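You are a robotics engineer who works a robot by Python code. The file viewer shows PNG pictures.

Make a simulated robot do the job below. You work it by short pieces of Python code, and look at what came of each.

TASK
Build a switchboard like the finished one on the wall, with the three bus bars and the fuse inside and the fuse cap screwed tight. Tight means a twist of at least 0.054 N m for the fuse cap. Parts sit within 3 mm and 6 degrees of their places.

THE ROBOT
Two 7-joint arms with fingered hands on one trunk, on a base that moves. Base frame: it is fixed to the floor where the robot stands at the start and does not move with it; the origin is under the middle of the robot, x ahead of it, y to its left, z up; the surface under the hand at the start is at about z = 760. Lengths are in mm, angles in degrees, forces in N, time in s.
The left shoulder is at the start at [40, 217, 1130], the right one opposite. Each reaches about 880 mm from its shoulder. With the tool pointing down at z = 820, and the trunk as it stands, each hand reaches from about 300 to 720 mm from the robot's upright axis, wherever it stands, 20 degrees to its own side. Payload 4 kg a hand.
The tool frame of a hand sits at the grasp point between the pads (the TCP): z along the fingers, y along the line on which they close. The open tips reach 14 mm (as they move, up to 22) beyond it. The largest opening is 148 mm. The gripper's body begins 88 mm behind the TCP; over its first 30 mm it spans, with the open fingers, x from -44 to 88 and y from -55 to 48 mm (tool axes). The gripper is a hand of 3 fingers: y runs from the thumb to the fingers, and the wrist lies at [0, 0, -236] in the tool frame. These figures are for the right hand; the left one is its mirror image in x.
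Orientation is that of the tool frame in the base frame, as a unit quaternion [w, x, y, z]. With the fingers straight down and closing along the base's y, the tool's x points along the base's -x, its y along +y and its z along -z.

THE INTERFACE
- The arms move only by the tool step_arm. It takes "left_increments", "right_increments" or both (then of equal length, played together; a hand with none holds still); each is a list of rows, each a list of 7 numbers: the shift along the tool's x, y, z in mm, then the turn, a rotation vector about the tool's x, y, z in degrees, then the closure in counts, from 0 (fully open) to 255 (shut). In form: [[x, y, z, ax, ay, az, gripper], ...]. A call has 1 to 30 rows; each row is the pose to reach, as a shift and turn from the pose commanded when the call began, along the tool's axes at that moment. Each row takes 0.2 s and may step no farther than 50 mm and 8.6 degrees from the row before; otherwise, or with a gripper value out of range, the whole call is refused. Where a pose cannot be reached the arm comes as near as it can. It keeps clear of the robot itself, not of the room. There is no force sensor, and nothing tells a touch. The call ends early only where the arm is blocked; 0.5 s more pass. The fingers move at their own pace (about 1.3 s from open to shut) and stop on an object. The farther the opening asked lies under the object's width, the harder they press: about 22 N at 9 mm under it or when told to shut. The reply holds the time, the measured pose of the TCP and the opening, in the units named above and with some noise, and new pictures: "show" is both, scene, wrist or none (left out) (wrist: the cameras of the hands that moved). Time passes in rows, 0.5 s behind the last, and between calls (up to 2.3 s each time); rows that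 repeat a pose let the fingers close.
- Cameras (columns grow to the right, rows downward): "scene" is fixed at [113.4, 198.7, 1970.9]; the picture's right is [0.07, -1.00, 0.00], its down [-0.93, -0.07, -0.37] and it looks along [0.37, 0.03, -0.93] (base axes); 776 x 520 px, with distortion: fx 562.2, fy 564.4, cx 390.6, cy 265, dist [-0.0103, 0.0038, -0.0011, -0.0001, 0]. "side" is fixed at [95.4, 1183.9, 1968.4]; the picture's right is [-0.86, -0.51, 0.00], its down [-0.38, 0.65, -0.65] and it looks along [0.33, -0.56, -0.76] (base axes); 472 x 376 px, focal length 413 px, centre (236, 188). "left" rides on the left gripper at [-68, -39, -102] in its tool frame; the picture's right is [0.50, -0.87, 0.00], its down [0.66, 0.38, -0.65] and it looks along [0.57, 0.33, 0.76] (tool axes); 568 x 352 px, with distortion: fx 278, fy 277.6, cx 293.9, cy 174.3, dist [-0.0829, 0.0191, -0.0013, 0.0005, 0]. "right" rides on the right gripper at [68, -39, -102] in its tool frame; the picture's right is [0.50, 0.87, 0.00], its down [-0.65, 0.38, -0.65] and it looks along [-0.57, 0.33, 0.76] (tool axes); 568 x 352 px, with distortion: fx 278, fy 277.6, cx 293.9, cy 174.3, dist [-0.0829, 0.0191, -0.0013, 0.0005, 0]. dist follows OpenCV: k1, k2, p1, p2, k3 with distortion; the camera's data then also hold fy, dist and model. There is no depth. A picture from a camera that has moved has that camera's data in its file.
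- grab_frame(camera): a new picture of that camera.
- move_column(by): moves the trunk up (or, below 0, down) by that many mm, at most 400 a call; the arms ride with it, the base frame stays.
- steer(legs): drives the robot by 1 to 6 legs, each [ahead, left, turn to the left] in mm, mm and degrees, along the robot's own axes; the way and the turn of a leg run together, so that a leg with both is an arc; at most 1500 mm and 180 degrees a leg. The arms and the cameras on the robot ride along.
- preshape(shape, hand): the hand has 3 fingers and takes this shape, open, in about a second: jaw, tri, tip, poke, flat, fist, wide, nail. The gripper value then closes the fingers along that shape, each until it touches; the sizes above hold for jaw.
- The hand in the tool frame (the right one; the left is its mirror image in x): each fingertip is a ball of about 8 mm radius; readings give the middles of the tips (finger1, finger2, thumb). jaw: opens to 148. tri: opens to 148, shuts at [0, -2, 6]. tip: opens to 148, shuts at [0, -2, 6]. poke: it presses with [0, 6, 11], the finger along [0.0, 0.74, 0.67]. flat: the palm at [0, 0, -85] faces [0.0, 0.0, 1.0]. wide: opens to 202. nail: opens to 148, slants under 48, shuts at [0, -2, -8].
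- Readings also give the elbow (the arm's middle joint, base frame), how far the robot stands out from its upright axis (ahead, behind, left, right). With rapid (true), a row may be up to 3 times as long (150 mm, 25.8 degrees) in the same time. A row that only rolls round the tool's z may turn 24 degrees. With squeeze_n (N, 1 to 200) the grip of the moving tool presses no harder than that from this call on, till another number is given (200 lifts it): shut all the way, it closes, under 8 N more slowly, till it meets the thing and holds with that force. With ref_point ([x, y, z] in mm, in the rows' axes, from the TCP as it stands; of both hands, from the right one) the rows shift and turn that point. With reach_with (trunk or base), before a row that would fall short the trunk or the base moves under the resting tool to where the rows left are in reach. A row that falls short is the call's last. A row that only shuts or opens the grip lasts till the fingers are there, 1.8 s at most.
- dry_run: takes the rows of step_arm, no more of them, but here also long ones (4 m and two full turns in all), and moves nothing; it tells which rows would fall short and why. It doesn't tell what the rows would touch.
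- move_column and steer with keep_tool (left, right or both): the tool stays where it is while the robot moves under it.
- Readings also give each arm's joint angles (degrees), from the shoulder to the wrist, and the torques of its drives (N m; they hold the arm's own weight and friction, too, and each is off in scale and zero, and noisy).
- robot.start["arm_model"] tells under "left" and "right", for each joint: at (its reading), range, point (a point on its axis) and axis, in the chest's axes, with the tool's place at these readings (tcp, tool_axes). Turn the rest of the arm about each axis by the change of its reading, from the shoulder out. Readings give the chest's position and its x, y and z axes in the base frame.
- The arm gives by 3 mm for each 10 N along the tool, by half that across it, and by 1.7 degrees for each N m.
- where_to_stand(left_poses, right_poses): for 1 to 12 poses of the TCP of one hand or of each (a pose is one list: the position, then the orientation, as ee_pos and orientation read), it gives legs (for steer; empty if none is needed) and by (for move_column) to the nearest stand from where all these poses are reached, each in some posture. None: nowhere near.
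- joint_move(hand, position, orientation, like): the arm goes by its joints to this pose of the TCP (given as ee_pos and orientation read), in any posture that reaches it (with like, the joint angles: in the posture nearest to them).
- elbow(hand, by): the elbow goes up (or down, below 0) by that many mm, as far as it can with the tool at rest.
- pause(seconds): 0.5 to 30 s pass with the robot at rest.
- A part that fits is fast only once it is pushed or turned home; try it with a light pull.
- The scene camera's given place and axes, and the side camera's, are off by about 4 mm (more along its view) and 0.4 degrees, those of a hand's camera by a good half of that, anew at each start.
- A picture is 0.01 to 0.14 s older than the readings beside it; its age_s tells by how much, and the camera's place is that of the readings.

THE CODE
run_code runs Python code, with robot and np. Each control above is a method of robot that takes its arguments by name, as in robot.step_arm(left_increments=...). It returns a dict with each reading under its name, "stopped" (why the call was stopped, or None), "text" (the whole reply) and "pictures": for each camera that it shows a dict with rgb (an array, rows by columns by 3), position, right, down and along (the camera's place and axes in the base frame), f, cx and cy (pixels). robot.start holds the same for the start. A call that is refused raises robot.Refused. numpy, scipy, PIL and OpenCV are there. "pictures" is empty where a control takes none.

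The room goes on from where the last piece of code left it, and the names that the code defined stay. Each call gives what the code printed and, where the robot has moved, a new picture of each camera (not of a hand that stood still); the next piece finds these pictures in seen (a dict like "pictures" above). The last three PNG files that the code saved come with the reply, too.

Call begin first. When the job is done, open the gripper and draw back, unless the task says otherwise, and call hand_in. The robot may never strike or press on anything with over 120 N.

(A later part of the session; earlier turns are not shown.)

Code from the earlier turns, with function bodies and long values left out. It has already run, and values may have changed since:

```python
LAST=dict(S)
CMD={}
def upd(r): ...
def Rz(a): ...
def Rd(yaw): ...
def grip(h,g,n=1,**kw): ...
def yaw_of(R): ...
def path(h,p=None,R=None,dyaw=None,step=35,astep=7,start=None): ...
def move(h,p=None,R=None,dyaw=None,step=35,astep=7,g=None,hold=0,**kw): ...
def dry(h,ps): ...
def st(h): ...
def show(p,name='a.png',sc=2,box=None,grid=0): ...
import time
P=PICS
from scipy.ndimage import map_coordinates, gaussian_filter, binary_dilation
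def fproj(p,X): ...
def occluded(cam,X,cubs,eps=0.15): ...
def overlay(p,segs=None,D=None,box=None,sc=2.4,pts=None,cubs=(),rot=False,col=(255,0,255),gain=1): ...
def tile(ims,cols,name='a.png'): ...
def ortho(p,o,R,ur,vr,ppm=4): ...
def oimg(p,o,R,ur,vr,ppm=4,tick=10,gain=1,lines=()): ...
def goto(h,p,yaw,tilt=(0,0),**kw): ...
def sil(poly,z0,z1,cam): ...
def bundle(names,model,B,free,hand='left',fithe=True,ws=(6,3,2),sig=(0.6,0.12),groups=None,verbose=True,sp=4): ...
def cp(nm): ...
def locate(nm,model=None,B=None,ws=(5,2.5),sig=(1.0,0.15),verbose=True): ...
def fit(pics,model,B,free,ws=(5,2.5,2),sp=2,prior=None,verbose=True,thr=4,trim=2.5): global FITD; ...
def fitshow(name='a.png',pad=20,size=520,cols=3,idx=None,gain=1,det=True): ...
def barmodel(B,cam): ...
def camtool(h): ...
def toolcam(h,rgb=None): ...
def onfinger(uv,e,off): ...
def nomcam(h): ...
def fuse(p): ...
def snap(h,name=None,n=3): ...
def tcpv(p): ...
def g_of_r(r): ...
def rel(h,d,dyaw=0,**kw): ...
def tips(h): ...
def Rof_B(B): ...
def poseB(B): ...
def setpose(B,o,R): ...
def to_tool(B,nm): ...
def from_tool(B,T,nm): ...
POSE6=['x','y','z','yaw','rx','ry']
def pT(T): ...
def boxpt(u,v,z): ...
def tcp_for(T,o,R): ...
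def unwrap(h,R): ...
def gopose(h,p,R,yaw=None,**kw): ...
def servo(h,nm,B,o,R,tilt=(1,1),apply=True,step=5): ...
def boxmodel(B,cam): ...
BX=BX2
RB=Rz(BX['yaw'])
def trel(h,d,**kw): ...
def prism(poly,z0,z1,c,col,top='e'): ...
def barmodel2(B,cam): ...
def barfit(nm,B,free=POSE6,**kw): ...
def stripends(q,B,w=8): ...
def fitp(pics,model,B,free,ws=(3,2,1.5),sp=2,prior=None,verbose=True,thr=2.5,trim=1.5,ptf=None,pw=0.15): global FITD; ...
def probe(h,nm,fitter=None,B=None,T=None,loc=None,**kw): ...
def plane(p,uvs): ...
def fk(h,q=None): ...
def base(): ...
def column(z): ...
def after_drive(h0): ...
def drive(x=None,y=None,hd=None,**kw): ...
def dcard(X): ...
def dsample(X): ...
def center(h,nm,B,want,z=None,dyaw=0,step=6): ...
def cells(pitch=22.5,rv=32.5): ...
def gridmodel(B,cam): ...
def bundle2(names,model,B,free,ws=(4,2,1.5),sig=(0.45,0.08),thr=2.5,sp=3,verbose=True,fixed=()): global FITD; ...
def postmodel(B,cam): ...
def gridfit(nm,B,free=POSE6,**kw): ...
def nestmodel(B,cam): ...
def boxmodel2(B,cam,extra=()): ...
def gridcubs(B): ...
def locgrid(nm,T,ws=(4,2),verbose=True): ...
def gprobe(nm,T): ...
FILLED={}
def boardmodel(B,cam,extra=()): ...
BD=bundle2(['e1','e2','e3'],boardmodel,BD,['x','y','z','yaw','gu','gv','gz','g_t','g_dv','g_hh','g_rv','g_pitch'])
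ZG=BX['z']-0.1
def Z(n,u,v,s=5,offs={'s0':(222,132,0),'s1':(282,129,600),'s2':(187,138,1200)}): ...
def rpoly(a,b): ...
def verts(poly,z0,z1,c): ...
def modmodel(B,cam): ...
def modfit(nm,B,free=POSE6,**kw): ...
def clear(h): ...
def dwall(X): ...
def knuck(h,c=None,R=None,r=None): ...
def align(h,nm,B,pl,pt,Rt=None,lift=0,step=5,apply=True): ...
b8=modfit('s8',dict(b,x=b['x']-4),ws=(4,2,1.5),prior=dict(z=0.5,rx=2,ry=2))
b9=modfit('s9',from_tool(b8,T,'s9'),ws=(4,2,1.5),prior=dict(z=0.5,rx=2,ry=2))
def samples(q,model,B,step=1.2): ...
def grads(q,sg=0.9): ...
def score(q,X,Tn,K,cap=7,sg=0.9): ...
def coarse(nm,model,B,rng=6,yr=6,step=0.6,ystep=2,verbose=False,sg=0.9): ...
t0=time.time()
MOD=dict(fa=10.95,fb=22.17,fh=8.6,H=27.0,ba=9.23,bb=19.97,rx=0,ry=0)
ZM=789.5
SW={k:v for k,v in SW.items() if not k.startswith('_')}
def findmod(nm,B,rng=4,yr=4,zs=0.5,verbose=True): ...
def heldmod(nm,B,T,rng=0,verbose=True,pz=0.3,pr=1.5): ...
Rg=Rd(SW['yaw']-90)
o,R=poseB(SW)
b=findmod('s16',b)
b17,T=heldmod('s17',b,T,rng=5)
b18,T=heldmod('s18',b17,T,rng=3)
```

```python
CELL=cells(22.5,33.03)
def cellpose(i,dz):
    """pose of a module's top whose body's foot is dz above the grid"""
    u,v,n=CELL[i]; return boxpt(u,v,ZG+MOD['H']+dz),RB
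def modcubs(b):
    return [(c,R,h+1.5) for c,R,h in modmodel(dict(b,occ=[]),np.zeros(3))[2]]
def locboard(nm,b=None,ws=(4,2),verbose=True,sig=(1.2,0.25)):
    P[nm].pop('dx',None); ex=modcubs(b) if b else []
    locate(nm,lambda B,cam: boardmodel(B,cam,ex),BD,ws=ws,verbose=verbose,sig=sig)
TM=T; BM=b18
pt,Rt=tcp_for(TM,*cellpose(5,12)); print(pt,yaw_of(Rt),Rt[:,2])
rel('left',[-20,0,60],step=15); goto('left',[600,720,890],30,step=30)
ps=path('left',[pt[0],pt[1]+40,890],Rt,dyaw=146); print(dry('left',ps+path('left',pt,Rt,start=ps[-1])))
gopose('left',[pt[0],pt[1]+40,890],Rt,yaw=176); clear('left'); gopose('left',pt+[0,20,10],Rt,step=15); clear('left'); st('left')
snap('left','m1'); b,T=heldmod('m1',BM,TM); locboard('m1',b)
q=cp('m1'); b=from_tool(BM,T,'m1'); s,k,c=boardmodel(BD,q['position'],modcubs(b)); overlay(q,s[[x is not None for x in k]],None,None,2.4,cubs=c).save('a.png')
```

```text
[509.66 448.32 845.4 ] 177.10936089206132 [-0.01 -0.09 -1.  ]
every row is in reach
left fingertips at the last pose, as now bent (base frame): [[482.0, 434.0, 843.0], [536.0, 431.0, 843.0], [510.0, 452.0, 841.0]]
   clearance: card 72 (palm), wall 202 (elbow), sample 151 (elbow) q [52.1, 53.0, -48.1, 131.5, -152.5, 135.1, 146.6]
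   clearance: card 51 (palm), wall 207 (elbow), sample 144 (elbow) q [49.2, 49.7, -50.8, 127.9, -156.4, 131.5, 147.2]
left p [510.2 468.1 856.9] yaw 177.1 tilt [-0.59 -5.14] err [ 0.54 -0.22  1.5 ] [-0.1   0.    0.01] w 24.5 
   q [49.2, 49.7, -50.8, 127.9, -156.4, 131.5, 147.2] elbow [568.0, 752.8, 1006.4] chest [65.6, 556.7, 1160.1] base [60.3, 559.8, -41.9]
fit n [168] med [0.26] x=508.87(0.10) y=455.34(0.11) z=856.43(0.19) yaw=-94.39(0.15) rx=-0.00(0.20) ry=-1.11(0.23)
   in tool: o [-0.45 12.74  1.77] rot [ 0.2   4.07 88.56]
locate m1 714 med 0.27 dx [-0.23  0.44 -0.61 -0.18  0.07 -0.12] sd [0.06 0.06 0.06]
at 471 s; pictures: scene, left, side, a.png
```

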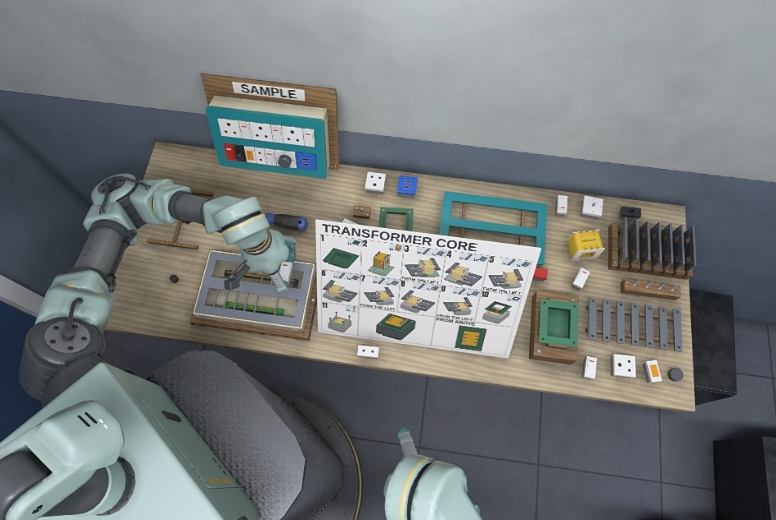

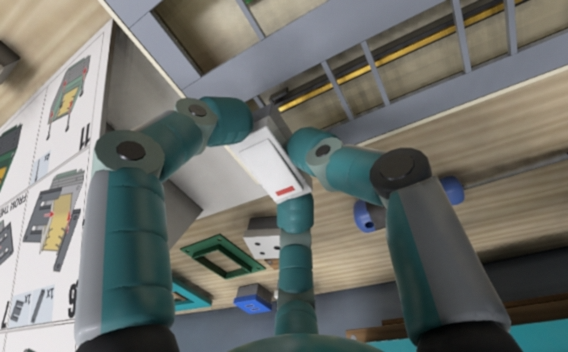

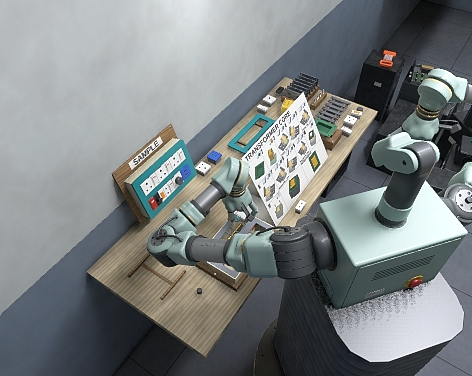

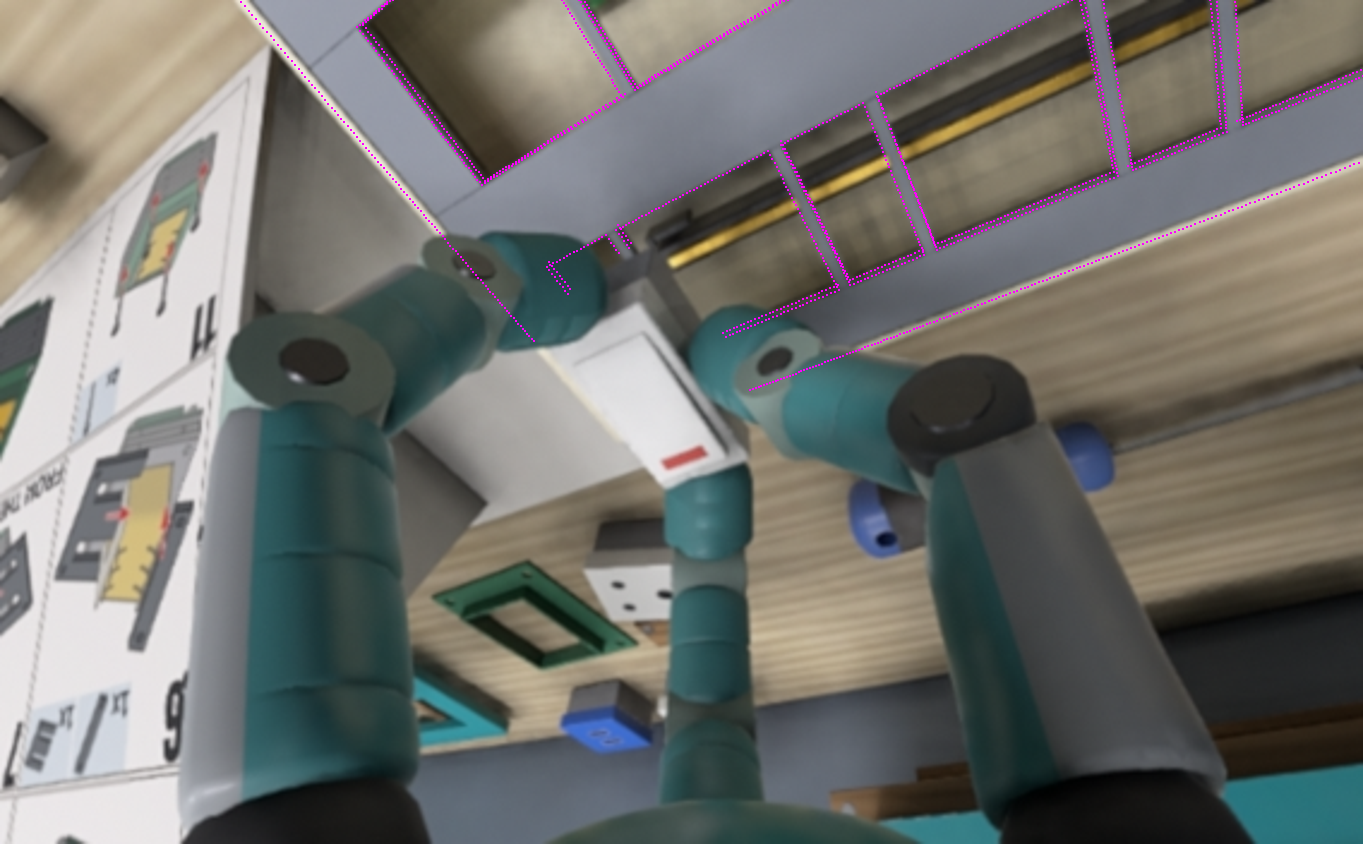

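```python
def foot(b): o,R=poseB(b); return o-R[:,2]*b['H']
def mprobe(h,nm,B,T,i,rng=0,**kw):
    snap(h,nm); b,T2=heldmod(nm,B,T,rng=rng,verbose=False,**kw); med=b['_med']; locboard(nm,b,verbose=False); b=from_tool(b,T2,nm); c,R=tcpv(nm); u,v,n=CELL[i]
    e=(foot(b)-boxpt(u,v,ZG))@RB; t=(poseB(b)[0]-boxpt(u,v,ZG+MOD['fh']))@RB
    print(nm,'vis-cmd',(c-CMD[h][0])@RB,'foot',e,'top',t,'yaw %.1f rx %.1f ry %.1f'%((b['yaw']-BX['yaw']+45)%90-45,b['rx'],b['ry']),'T',T2[0],'med %.2f'%med); return b,T2
def mshow(nms,bs,name='a.png',sc=3,box=(190,50,400,240)):
    ims=[]
    for nm,b in zip(nms,bs):
        q=cp(nm); s,k,c=modmodel(b,q['position']); s2,k2,c2=boardmodel(BD,q['position'],c)
        ims.append(overlay(q,np.r_[s[[x is not None for x in k]],s2[[x is not None for x in k2]]],None,box,sc,cubs=c2))
    return tile(ims,min(3,len(ims)),name)
upd(robot.elbow(hand='left',by=80)); clear('left')
b,T=mprobe('left','m2',BM,TM,5)
servo('left','m2',b,*cellpose(5,4),tilt=(0.6,0.6)); clear('left'); b3,T=mprobe('left','m3',BM,TM,5)
servo('left','m3',b3,*cellpose(5,2),tilt=(0.5,0.5)); b4,T=mprobe('left','m4',BM,TM,5)
mshow(['m3','m4'],[b3,b4],sc=4)
```

```text
clearance: card 51 (palm), wall 183 (elbow), sample 147 (elbow) q [69.7, 55.7, -78.5, 127.9, -137.6, 106.1, 166.3]
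m2 vis-cmd [-0.57  0.65  0.71] foot [-19.26  -0.6   22.54] top [-20.    -0.42  40.93] yaw 0.0 rx -0.4 ry -1.6 T [-0.12 12.91  2.01] med 0.29
   servo: err (box axes) [-20.    -0.42  18.53] rot to go [ 0.39  1.56 -0.02]
   clearance: card 31 (palm), wall 181 (elbow), sample 132 (elbow) q [68.5, 51.6, -79.9, 124.6, -140.2, 105.9, 167.2]
m3 vis-cmd [-0.01 -0.41  0.78] foot [ 1.11 -1.4   4.46] top [ 0.49 -1.22 22.85] yaw -0.3 rx -0.4 ry -1.3 T [-0.27 12.86  1.68] med 0.27
   servo: err (box axes) [ 0.49 -1.22  2.45] rot to go [0.38 1.32 0.34]
m4 vis-cmd [-0.17  0.08  0.79] foot [-1.4   0.4   2.42] top [-0.48  0.22 20.81] yaw 0.4 rx 0.4 ry 1.9 T [-0.59 12.57  1.14] med 0.21
at 477 s; pictures: scene, left, side, a.png
```

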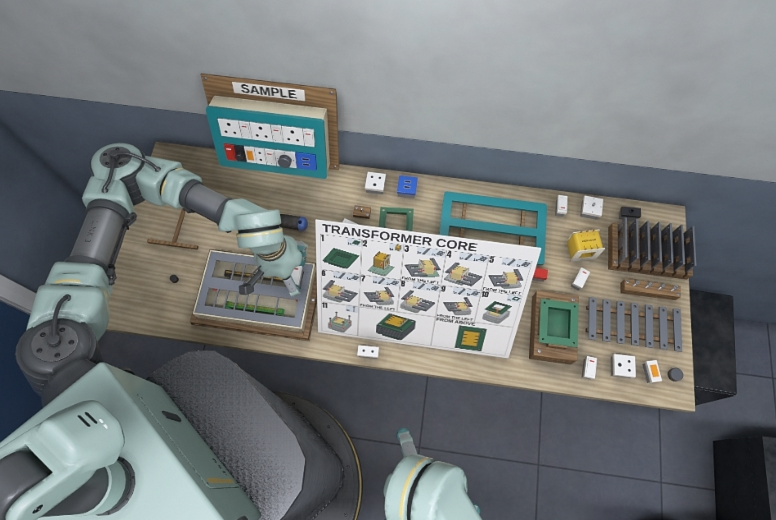

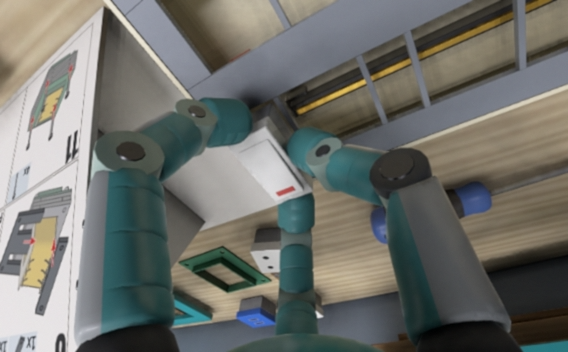

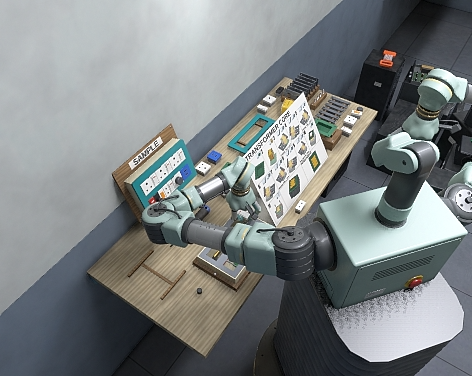

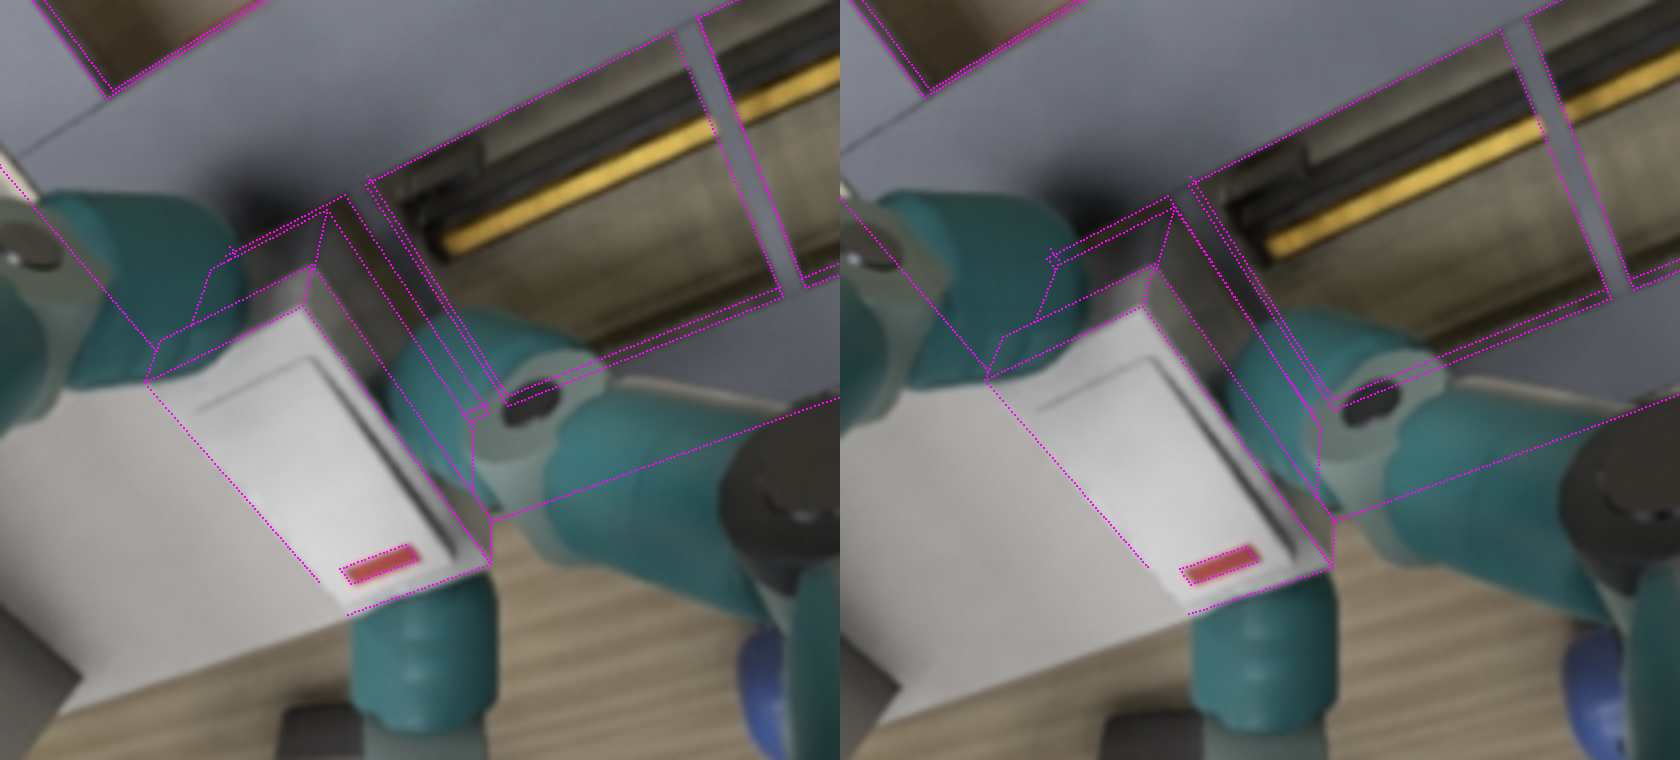

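```python
def facepts(q,b,T=None):
    """pixel positions of points on the module's face"""
    o,R=poseB(b); a=b['fa']+(b['n']-1)*11.25-2; g=np.stack(np.meshgrid(np.linspace(-a-3,a+3,24),np.linspace(-23,23,36),[0.5]),-1).reshape(-1,3)
    return fproj(q,o+g@R.T)
def shiftpx(n0,n1,b0,half=0):
    """how far the held thing's face moved in the picture between n0 and n1 (px)"""
    q0=cp(n0); q1=cp(n1); uv=facepts(q0,b0); m=~(q0['_m']|q1['_m'])[np.round(uv[:,1]).astype(int),np.round(uv[:,0]).astype(int)]; uv=uv[m]
    def feat(q): 
        l=np.log(q['rgb'].astype(float)+20); return [gaussian_filter(l[...,c],0.8)-gaussian_filter(l[...,c],3) for c in (0,1,2)]
    f0=feat(q0); f1=feat(q1); a=np.concatenate([map_coordinates(f,uv[:,::-1].T,order=1) for f in f0]); a-=a.mean()
    def cc(d): 
        c=np.concatenate([map_coordinates(f,(uv+d)[:,::-1].T,order=1) for f in f1]); c-=c.mean(); return a@c/np.sqrt((a@a)*(c@c))
    best=np.zeros(2)
    for stp,n in ((1,5),(.25,3),(.08,2)):
        g=[best+stp*np.array([i,j]) for i in range(-n,n+1) for j in range(-n,n+1)]; v=[cc(d) for d in g]; best=g[int(np.argmax(v))]
    return best,max(v)
def fprobe(h,nm,B,T,i,ref=None,new=True):
    if new: snap(h,nm)
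    b=from_tool(B,T,nm); locboard(nm,b,verbose=False); b=from_tool(B,T,nm); c,R=tcpv(nm); u,v,n=CELL[i]
    e=(foot(b)-boxpt(u,v,ZG))@RB; d=(c-P[nm]['cmd'][0])@RB; s=shiftpx(ref,nm,from_tool(B,T,ref)) if ref else (np.zeros(2),1)
    print(nm,'vis-cmd',d,'foot',e,'yaw %.1f rx %.1f ry %.1f'%((b['yaw']-BX['yaw']+45)%90-45,b['rx'],b['ry']),'slip px',s[0],'cc %.2f'%s[1]); return b,e,d,s[0]
b,e,d,s=fprobe('left','m4',BM,TM,5,'s18',new=False)
rel('left',-RB@np.array([e[0],e[1],0.8]),step=1); b,e,d0,s=fprobe('left','m5',BM,TM,5,'m4')
for i,dz in enumerate([2,2]):
    rel('left',-RB@np.array([0,0,dz]),step=1); b,e,d,s=fprobe('left','m6%d'%i,BM,TM,5,'m4')
    if np.abs(s).max()>1 or d[2]-d0[2]>0.9: break
mshow(['m6%d'%i],[b],sc=4)
```

```text
m4 vis-cmd [-0.17  0.05  0.82] foot [-1.41  0.72  1.85] yaw 0.3 rx 0.5 ry 1.7 slip px [-0.42  0.16] cc 0.48
m5 vis-cmd [0.2  0.14 0.42] foot [0.4  0.1  0.67] yaw 0.3 rx 0.5 ry 1.6 slip px [-0.08  0.25] cc 0.99
m60 vis-cmd [0.11 0.21 0.77] foot [ 0.26  0.14 -1.  ] yaw 0.3 rx 0.4 ry 1.7 slip px [-0.17  0.33] cc 0.99
m61 vis-cmd [0.28 0.03 0.63] foot [ 0.43 -0.03 -3.15] yaw 0.2 rx 0.5 ry 1.7 slip px [-0.33  0.67] cc 0.97
at 480 s; pictures: scene, left, side, a.png
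```

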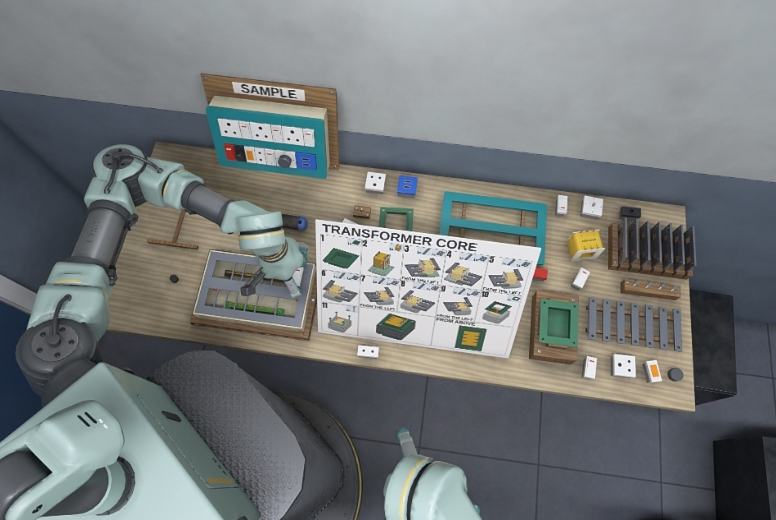

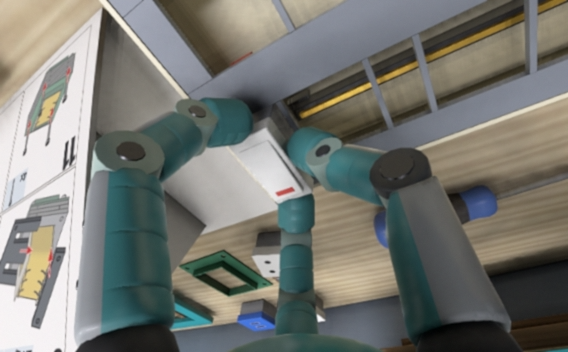

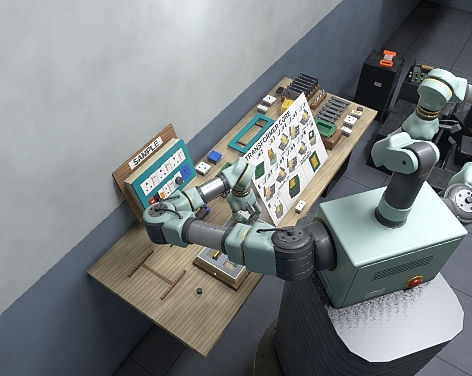

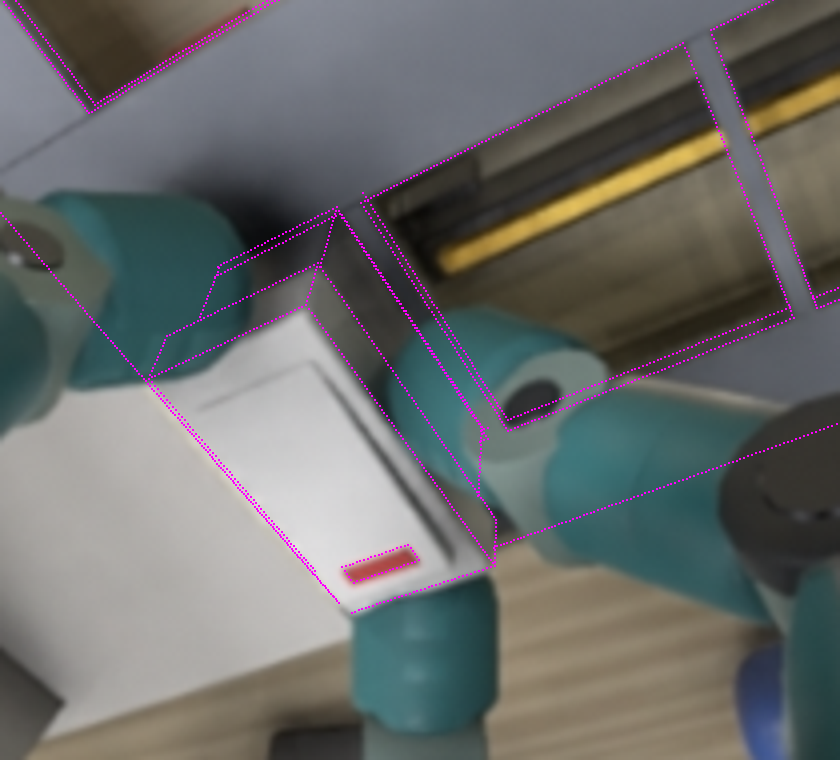

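```python
for i,(du,dz) in enumerate([(-0.4,4),(-0.4,4),(-0.3,4),(0,3),(0,2),(0,2)]):
    rel('left',RB@np.array([du,0,-dz]),step=2); b,e,d,s=fprobe('left','m7%d'%i,BM,TM,5,'m4')
    if d[2]-d0[2]>2.5: break
mshow(['m72','m7%d'%i],[from_tool(BM,TM,'m72'),b],sc=4); tips('left')
```

```text
m70 vis-cmd [0.07 0.17 0.9 ] foot [-0.16  0.14 -6.86] yaw 0.3 rx 0.5 ry 1.7 slip px [0.08 0.67] cc 0.85
m71 vis-cmd [0.16 0.95 0.81] foot [ -0.4    0.92 -10.93] yaw 0.2 rx 0.6 ry 1.5 slip px [0.   0.34] cc 0.87
m72 vis-cmd [0.27 0.28 1.17] foot [ -0.56   0.26 -14.55] yaw 0.3 rx 0.5 ry 1.5 slip px [0.08 0.42] cc 0.88
m73 vis-cmd [0.38 0.13 3.87] foot [ -0.35   0.21 -14.81] yaw 0.4 rx 0.7 ry 1.3 slip px [0.5  0.75] cc 0.87
  w 25.0 tips [[-26.8, 15.2, 4.9], [26.6, 15.2, 4.6], [0.5, -4.7, 4.1]] r [30.81 30.64  4.73] tcp-cmd [ 0.27 -0.96  4.01]
at 486 s; pictures: scene, left, side, a.png
```

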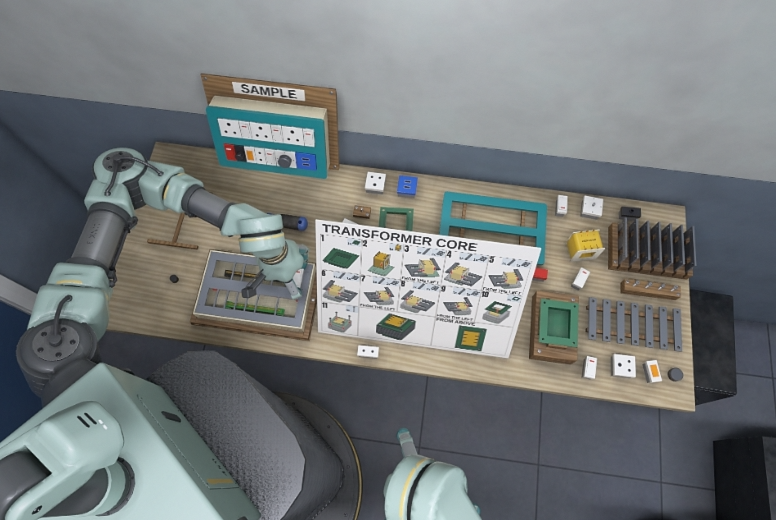

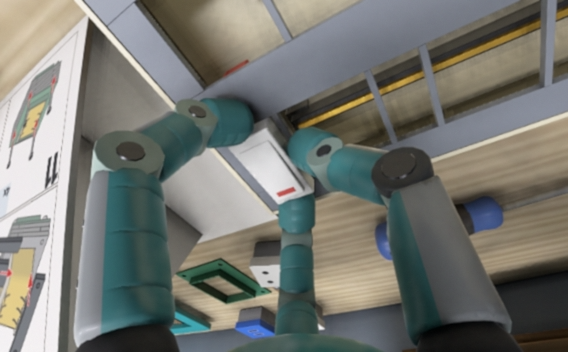

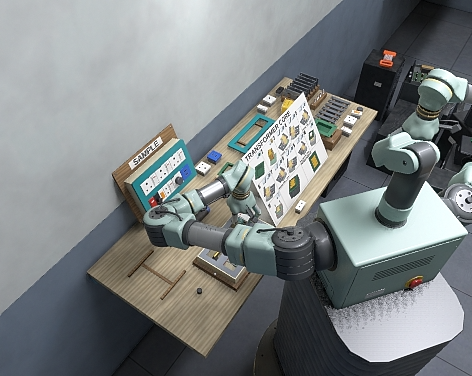

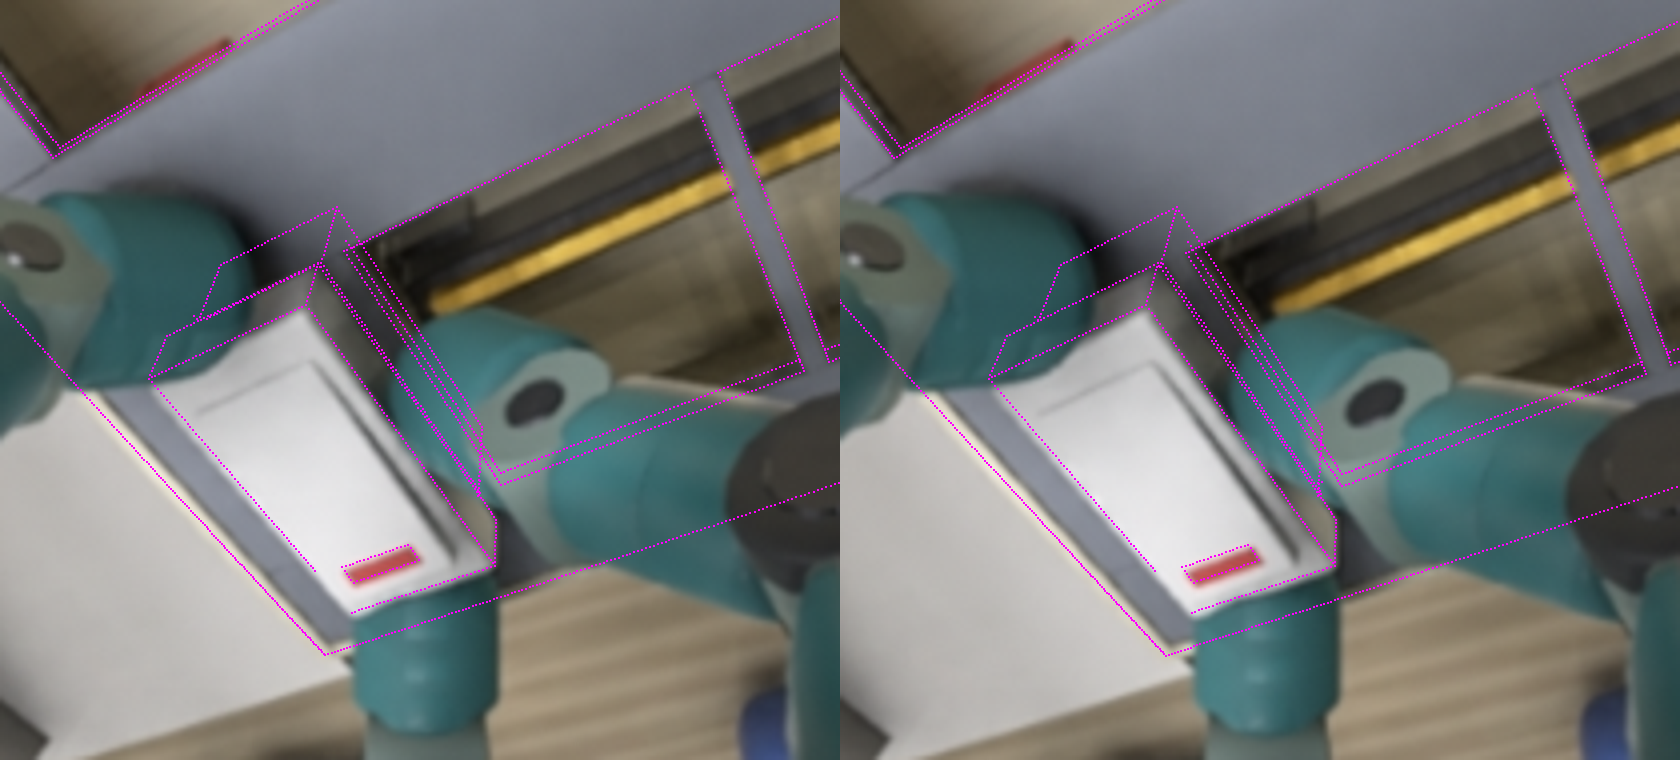

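```python
rel('left',[0,0,3],step=2); grip('left',g_of_r(37),3); rel('left',[0,0,18],step=6); gopose('left',CMD['left'][0]+[0,6,0],Rd(176.6)); clear('left')
FILLED[5]=11
def seated(nm,B,i,new=True,h='left',free=POSE6,verbose=True,z0=0):
    if new: snap(h,nm)
    locboard(nm,None,verbose=False); u,v,n=CELL[i]
    b=setpose(dict(B,body=0),boxpt(u,v,ZG+MOD['fh']+z0),RB); b['occ']=[c for j,c in zip(sorted(FILLED),boardmodel(BD,np.zeros(3))[2]) if j!=i]
    b=modfit(nm,b,free,ws=(4,2,1.5),prior=dict(x=.5,y=.5,z=3,rx=2,ry=2),verbose=False)
    e=(poseB(b)[0]-boxpt(u,v,ZG+MOD['fh']))@RB
    if verbose: print(nm,'cell',i,'offset',e,'yaw %.1f rx %.1f ry %.1f'%(b['yaw']-BX['yaw'],b['rx'],b['ry']),'med %.2f n %d'%(b['_med'],b['_n']))
    return b,e
b,e=seated('m8',BM,5); mshow(['m8'],[b],sc=4)
```

```text
clearance: card 29 (palm), wall 178 (elbow), sample 126 (elbow) q [70.3, 49.8, -82.0, 122.9, -140.4, 110.3, 165.4]
m8 cell 5 offset [-0.03 -0.31  0.93] yaw -0.7 rx -0.4 ry 2.0 med 0.13 n 216
at 491 s; pictures: scene, left, side, a.png
```

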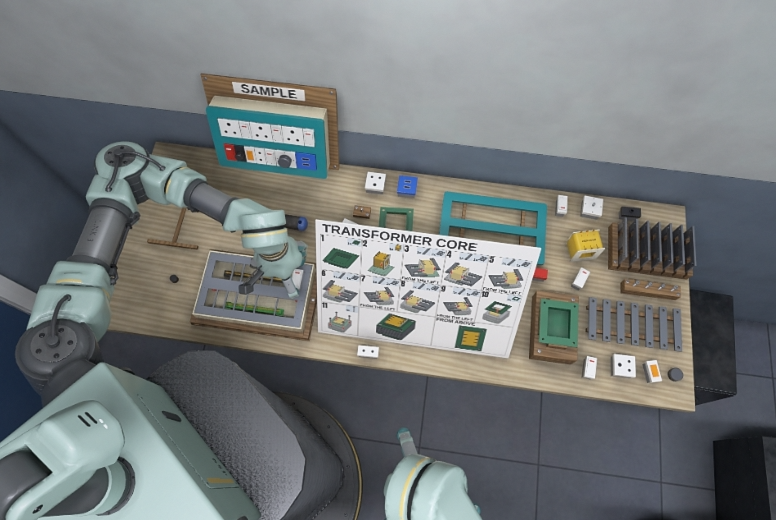

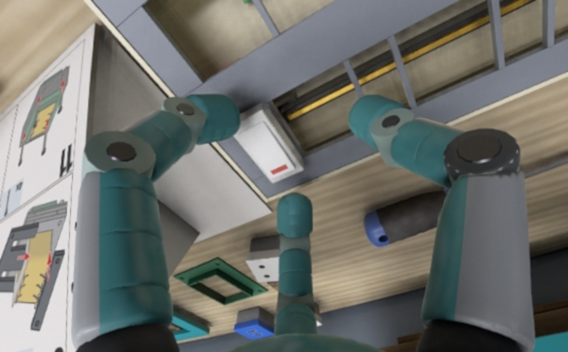

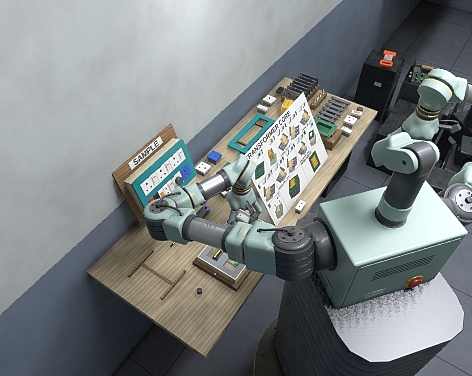

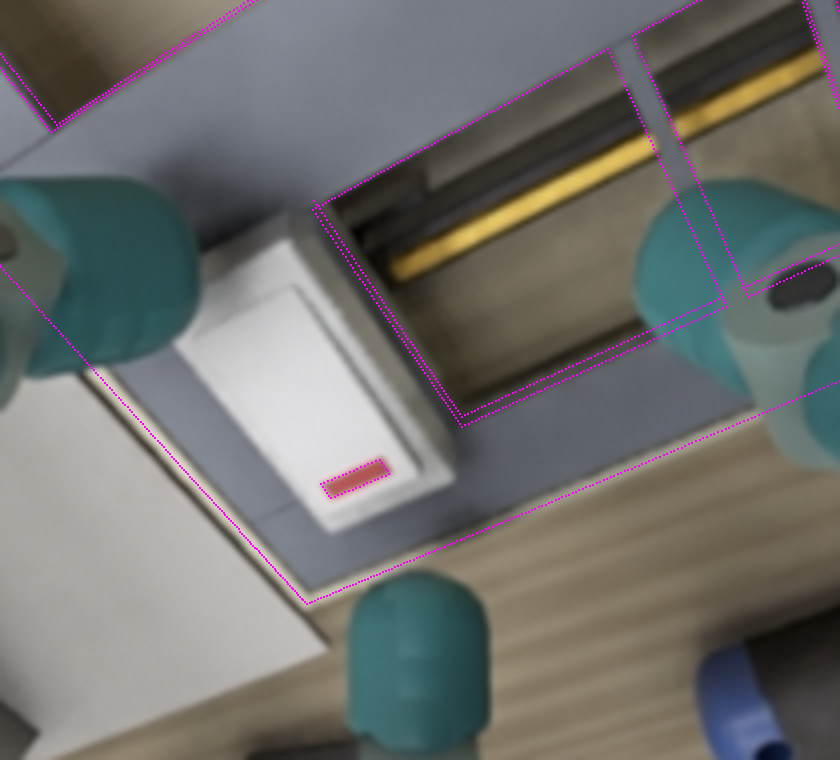

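```python
def press(h,nm,i,dv=-5,du=0,top=1.7,over=4,tag='p'):
    """closed fingertips on cell i; nm = a located picture at the present pose"""
    off=tcpv(nm)[0]-P[nm]['cmd'][0]; u,v,n=CELL[i]; zc=ZG+MOD['fh']+top+14
    if CMD[h][0][2]<zc+8: rel(h,[0,0,zc+8-CMD[h][0][2]],step=6)
    grip(h,250,2,squeeze_n=8)
    move(h,boxpt(u+du,v+dv,zc+6)-off,step=10); out=[]
    for dz in (3,-over):
        move(h,boxpt(u+du,v+dv,zc+dz)-off,step=1.5); snap(h,tag,n=1); locboard(tag,None,verbose=False); out.append(tcpv(tag)[0][2]-zc)
    print('   press: hover',round(out[0],2),'pressed at',round(out[1],2),'(asked %.1f)'%-over,'tips z',[t[2] for t in LAST[h+'_fingertips']])
    move(h,boxpt(u+du,v+dv,zc+10)-off,step=4)
press('left','m8',5); clear('left')
grip('left',g_of_r(37),2); move('left',P['m8']['cmd'][0]); b9,e=seated('m9',BM,5)
tile([show(n,None,4,(190,50,400,240)) for n in ('m8','m9')],2)
```

```text
press: hover 2.76 pressed at 1.9 (asked -4.0) tips z [6.1, 5.5, 6.7]
   clearance: card 10 (palm), wall 176 (elbow), sample 118 (elbow) q [71.1, 46.7, -81.9, 121.4, -140.6, 111.7, 166.1]
m9 cell 5 offset [ 0.04 -0.12  1.1 ] yaw -0.8 rx -0.4 ry 2.0 med 0.15 n 219
at 502 s; pictures: scene, side, a.png
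```

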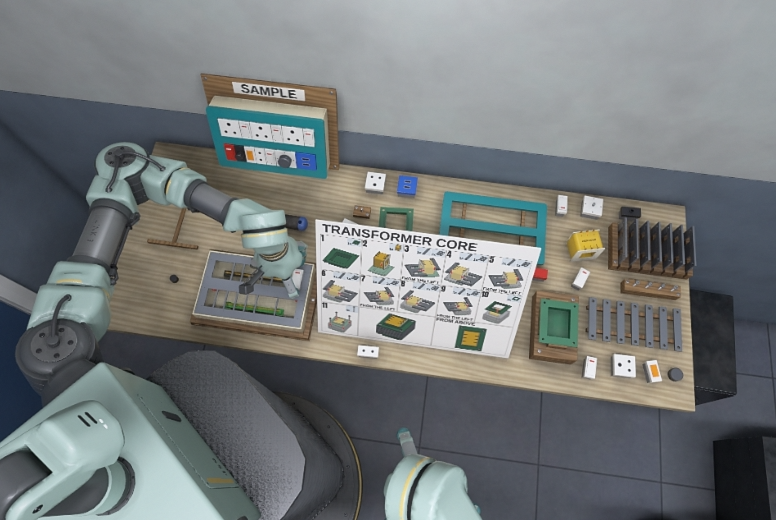

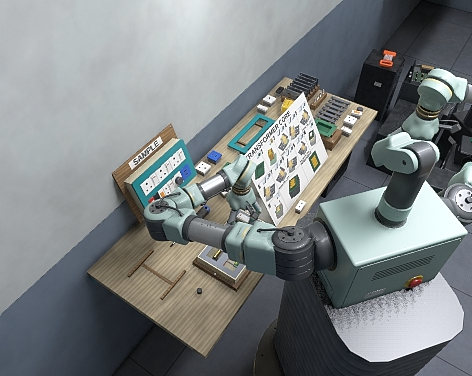

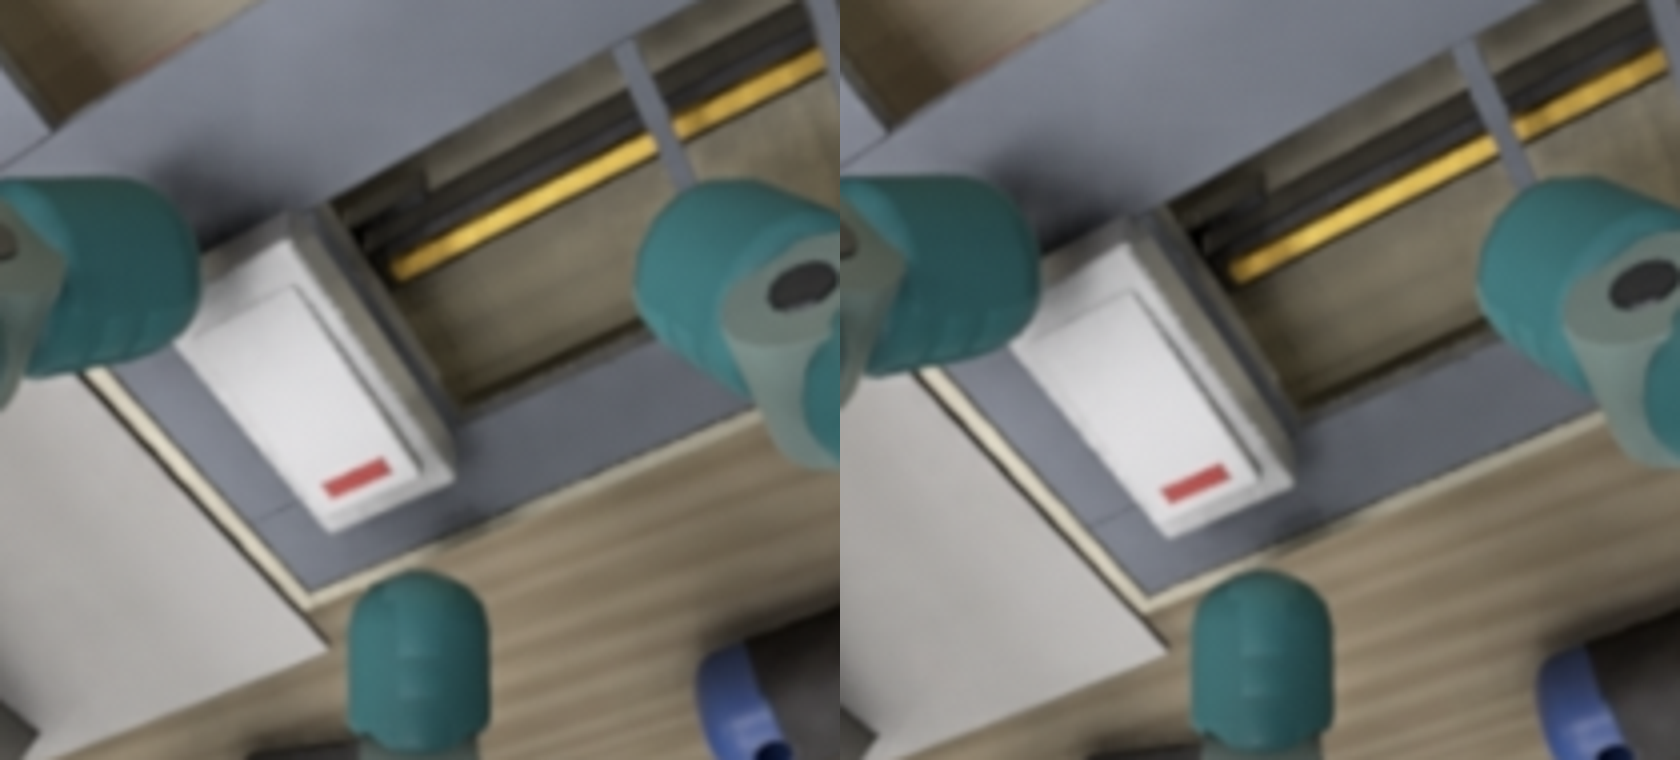

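```python
def pulltest(h,nm,i,B,tag='t'):
    off=tcpv(nm)[0]-P[nm]['cmd'][0]; u,v,n=CELL[i]; R=CMD[h][1]; c=boxpt(u,v,ZG+14.8)-R[:,1]*(13 if n==1 else 4)
    grip(h,g_of_r(37),2); move(h,c+[0,0,12]-off,step=10); move(h,c-off,step=3)
    grip(h,g_of_r(27),3,squeeze_n=6); tips(h); b0,e0=seated(tag+'0',B,i,h=h,z0=1)
    rel(h,[0,0,3.5],step=1); tips(h); snap(h,tag+'1'); locboard(tag+'1',None,sig=(3,2)); b1,e1=seated(tag+'1',B,i,h=h,new=False,z0=1); print('   raw-cmd',P[tag+'1']['tcp']-CMD[h][0])
    rel(h,[0,0,-3.5],step=1); grip(h,g_of_r(37),2); rel(h,[0,0,18],step=6)
pulltest('left','m9',5,BM)
tile([show(n,None,4,(190,50,400,240)) for n in ('t0','t1')],2)
```

```text
w 45.2 tips [[-29.5, 15.0, 5.9], [27.9, 13.8, 5.8], [0.2, -25.6, 3.9]] r [33.09 31.13 25.6 ] tcp-cmd [ 0.   -3.18  0.94]
t0 cell 5 offset [-0.06 -0.38  1.54] yaw -1.1 rx -0.8 ry 2.3 med 0.12 n 205
  w 45.1 tips [[-28.5, 14.6, 6.2], [27.9, 13.8, 5.8], [0.2, -25.6, 3.9]] r [32.02 31.13 25.6 ] tcp-cmd [-0.7  -3.28  0.04]
locate t1 694 med 0.32 dx [ 0.47 -1.14 -3.03  0.69  0.09 -0.06] sd [0.03 0.02 0.04]
t1 cell 5 offset [-0.01 -0.16  1.19] yaw -0.8 rx -0.6 ry 2.5 med 0.11 n 204
   raw-cmd [ 0.41 -2.85  0.02]
at 522 s; pictures: scene, left, side, a.png
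```

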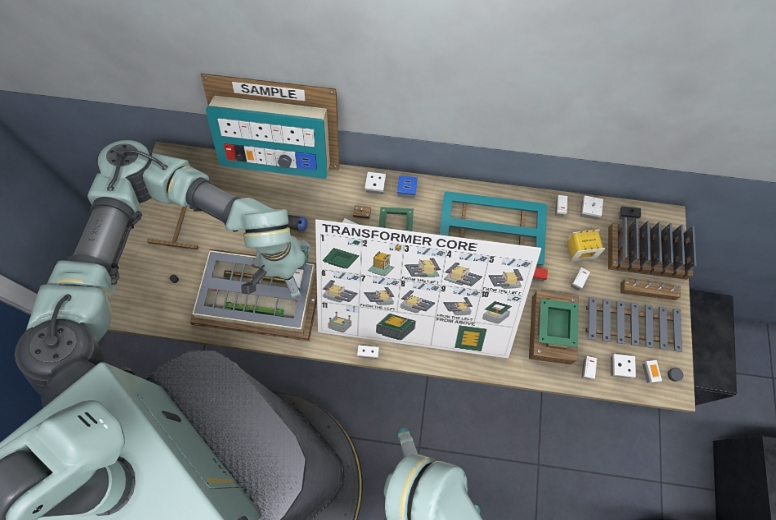

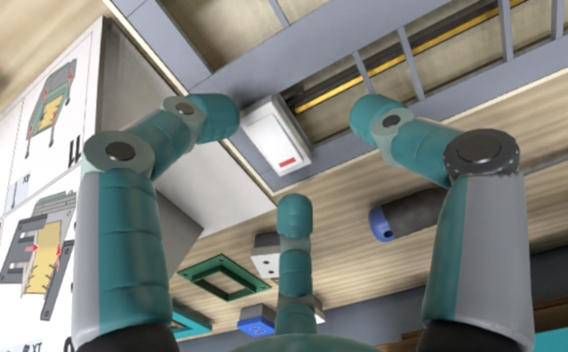

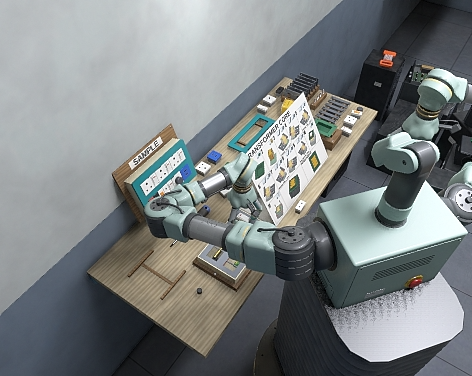

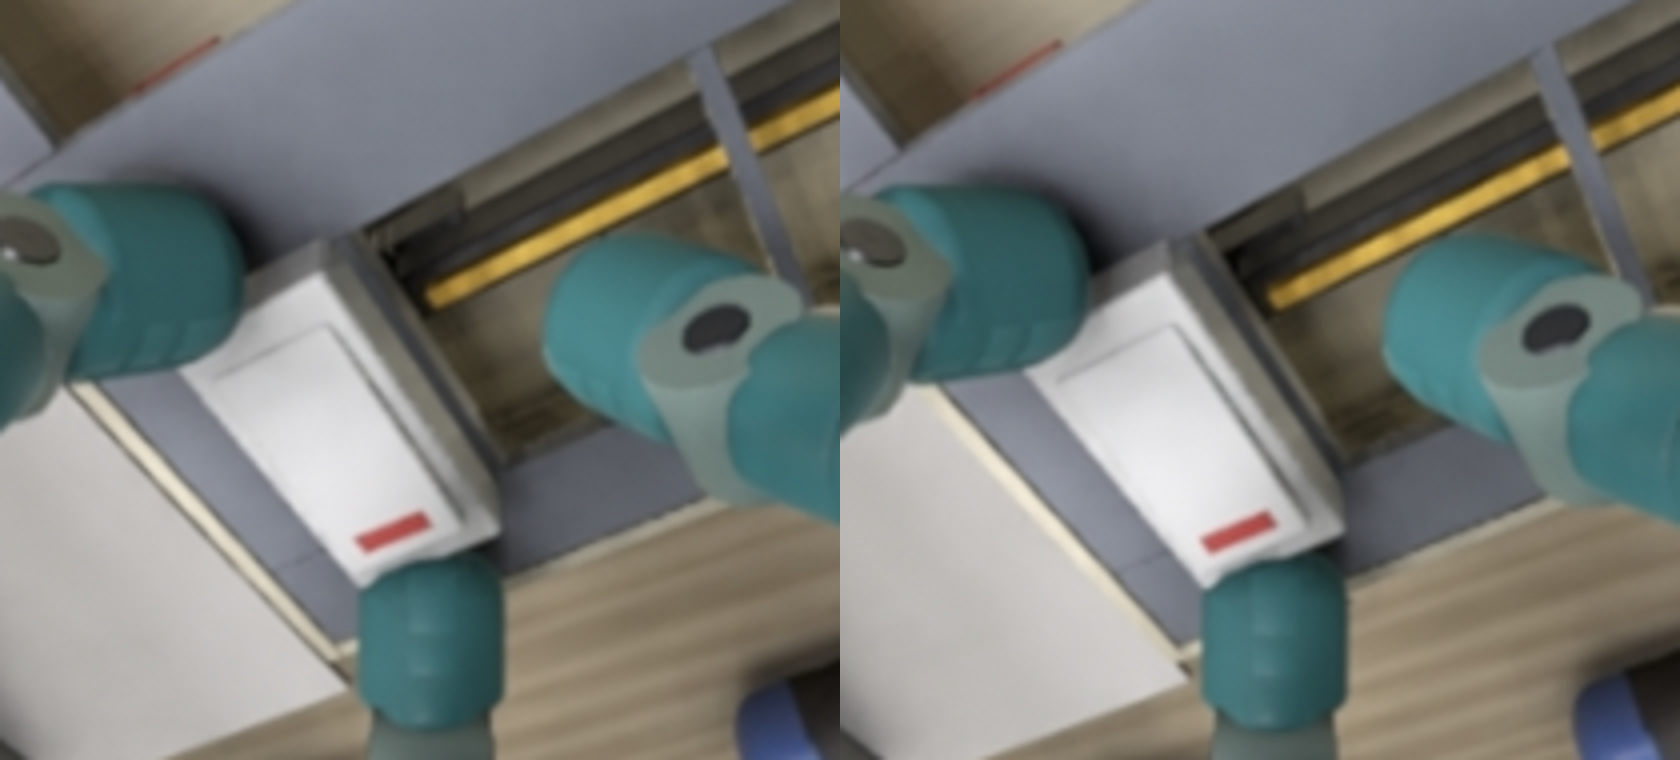

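```python
SEAT=9.7; FILLED[5]=13
def up(h='left',z=1090):
    c=CMD[h][0]
    if c[2]<900: rel(h,[0,12,900-c[2]] if c[1]<480 and c[1]>380 and c[0]<600 else [0,0,900-c[2]],step=20)
    if CMD[h][0][2]<z: rel(h,[0,0,z-CMD[h][0][2]],step=35)
rel('left',[0,30,70],step=15); goto('left',[540,560,1050],150,g=0); column(1260); drive(30,100,-41); st('left')
goto('left',[690,290,1130],150); upd(robot.elbow(hand='left',by=50)); clear('left')
goto('left',[690,300,960],150); clear('left'); snap('left','a0')
goto('left',[700,290,900],206); clear('left'); snap('left','a1')
goto('left',[700,300,900],100); clear('left'); snap('left','a2')
tile([oimg(cp(n),(0,0,ZM),Rz(-90),(-380,-160),(600,830),3,tick=20) for n in ('a0','a1','a2')],3)
```

```text
base [ 29.2 102.7 -41.6] edge gap 297.95720000000006
left p [ 505.9  106.8 1149.7] yaw 150.7 tilt [ 0.41 -0.23] err [0. 0. 0.] [0. 0. 0.] w 146.7 
   q [104.5, 67.4, -80.3, 127.4, -119.6, 131.8, 116.7] elbow [540.3, 379.4, 1307.8] chest [34.5, 99.6, 1259.8] base [29.2, 102.7, -41.6]
   clearance: card 181 (palm), wall 85 (palm), sample 136 (palm) q [156.5, 81.0, -146.3, 90.9, -124.6, 124.0, 64.1]
   clearance: card 81 (cam), wall 85 (palm), sample 49 (palm) q [128.9, 86.1, -141.7, 93.0, -115.5, 92.1, 79.4]
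   clearance: card 59 (cam), wall 74 (palm), sample 40 (palm) q [108.3, 81.4, -131.9, 88.1, -108.5, 78.5, 140.1]
   clearance: card 100 (palm), wall 75 (palm), sample 6 (cam) q [107.3, 83.6, -128.6, 88.4, -110.6, 81.4, 31.9]
at 545 s; pictures: scene, right, left, side, a.png
```

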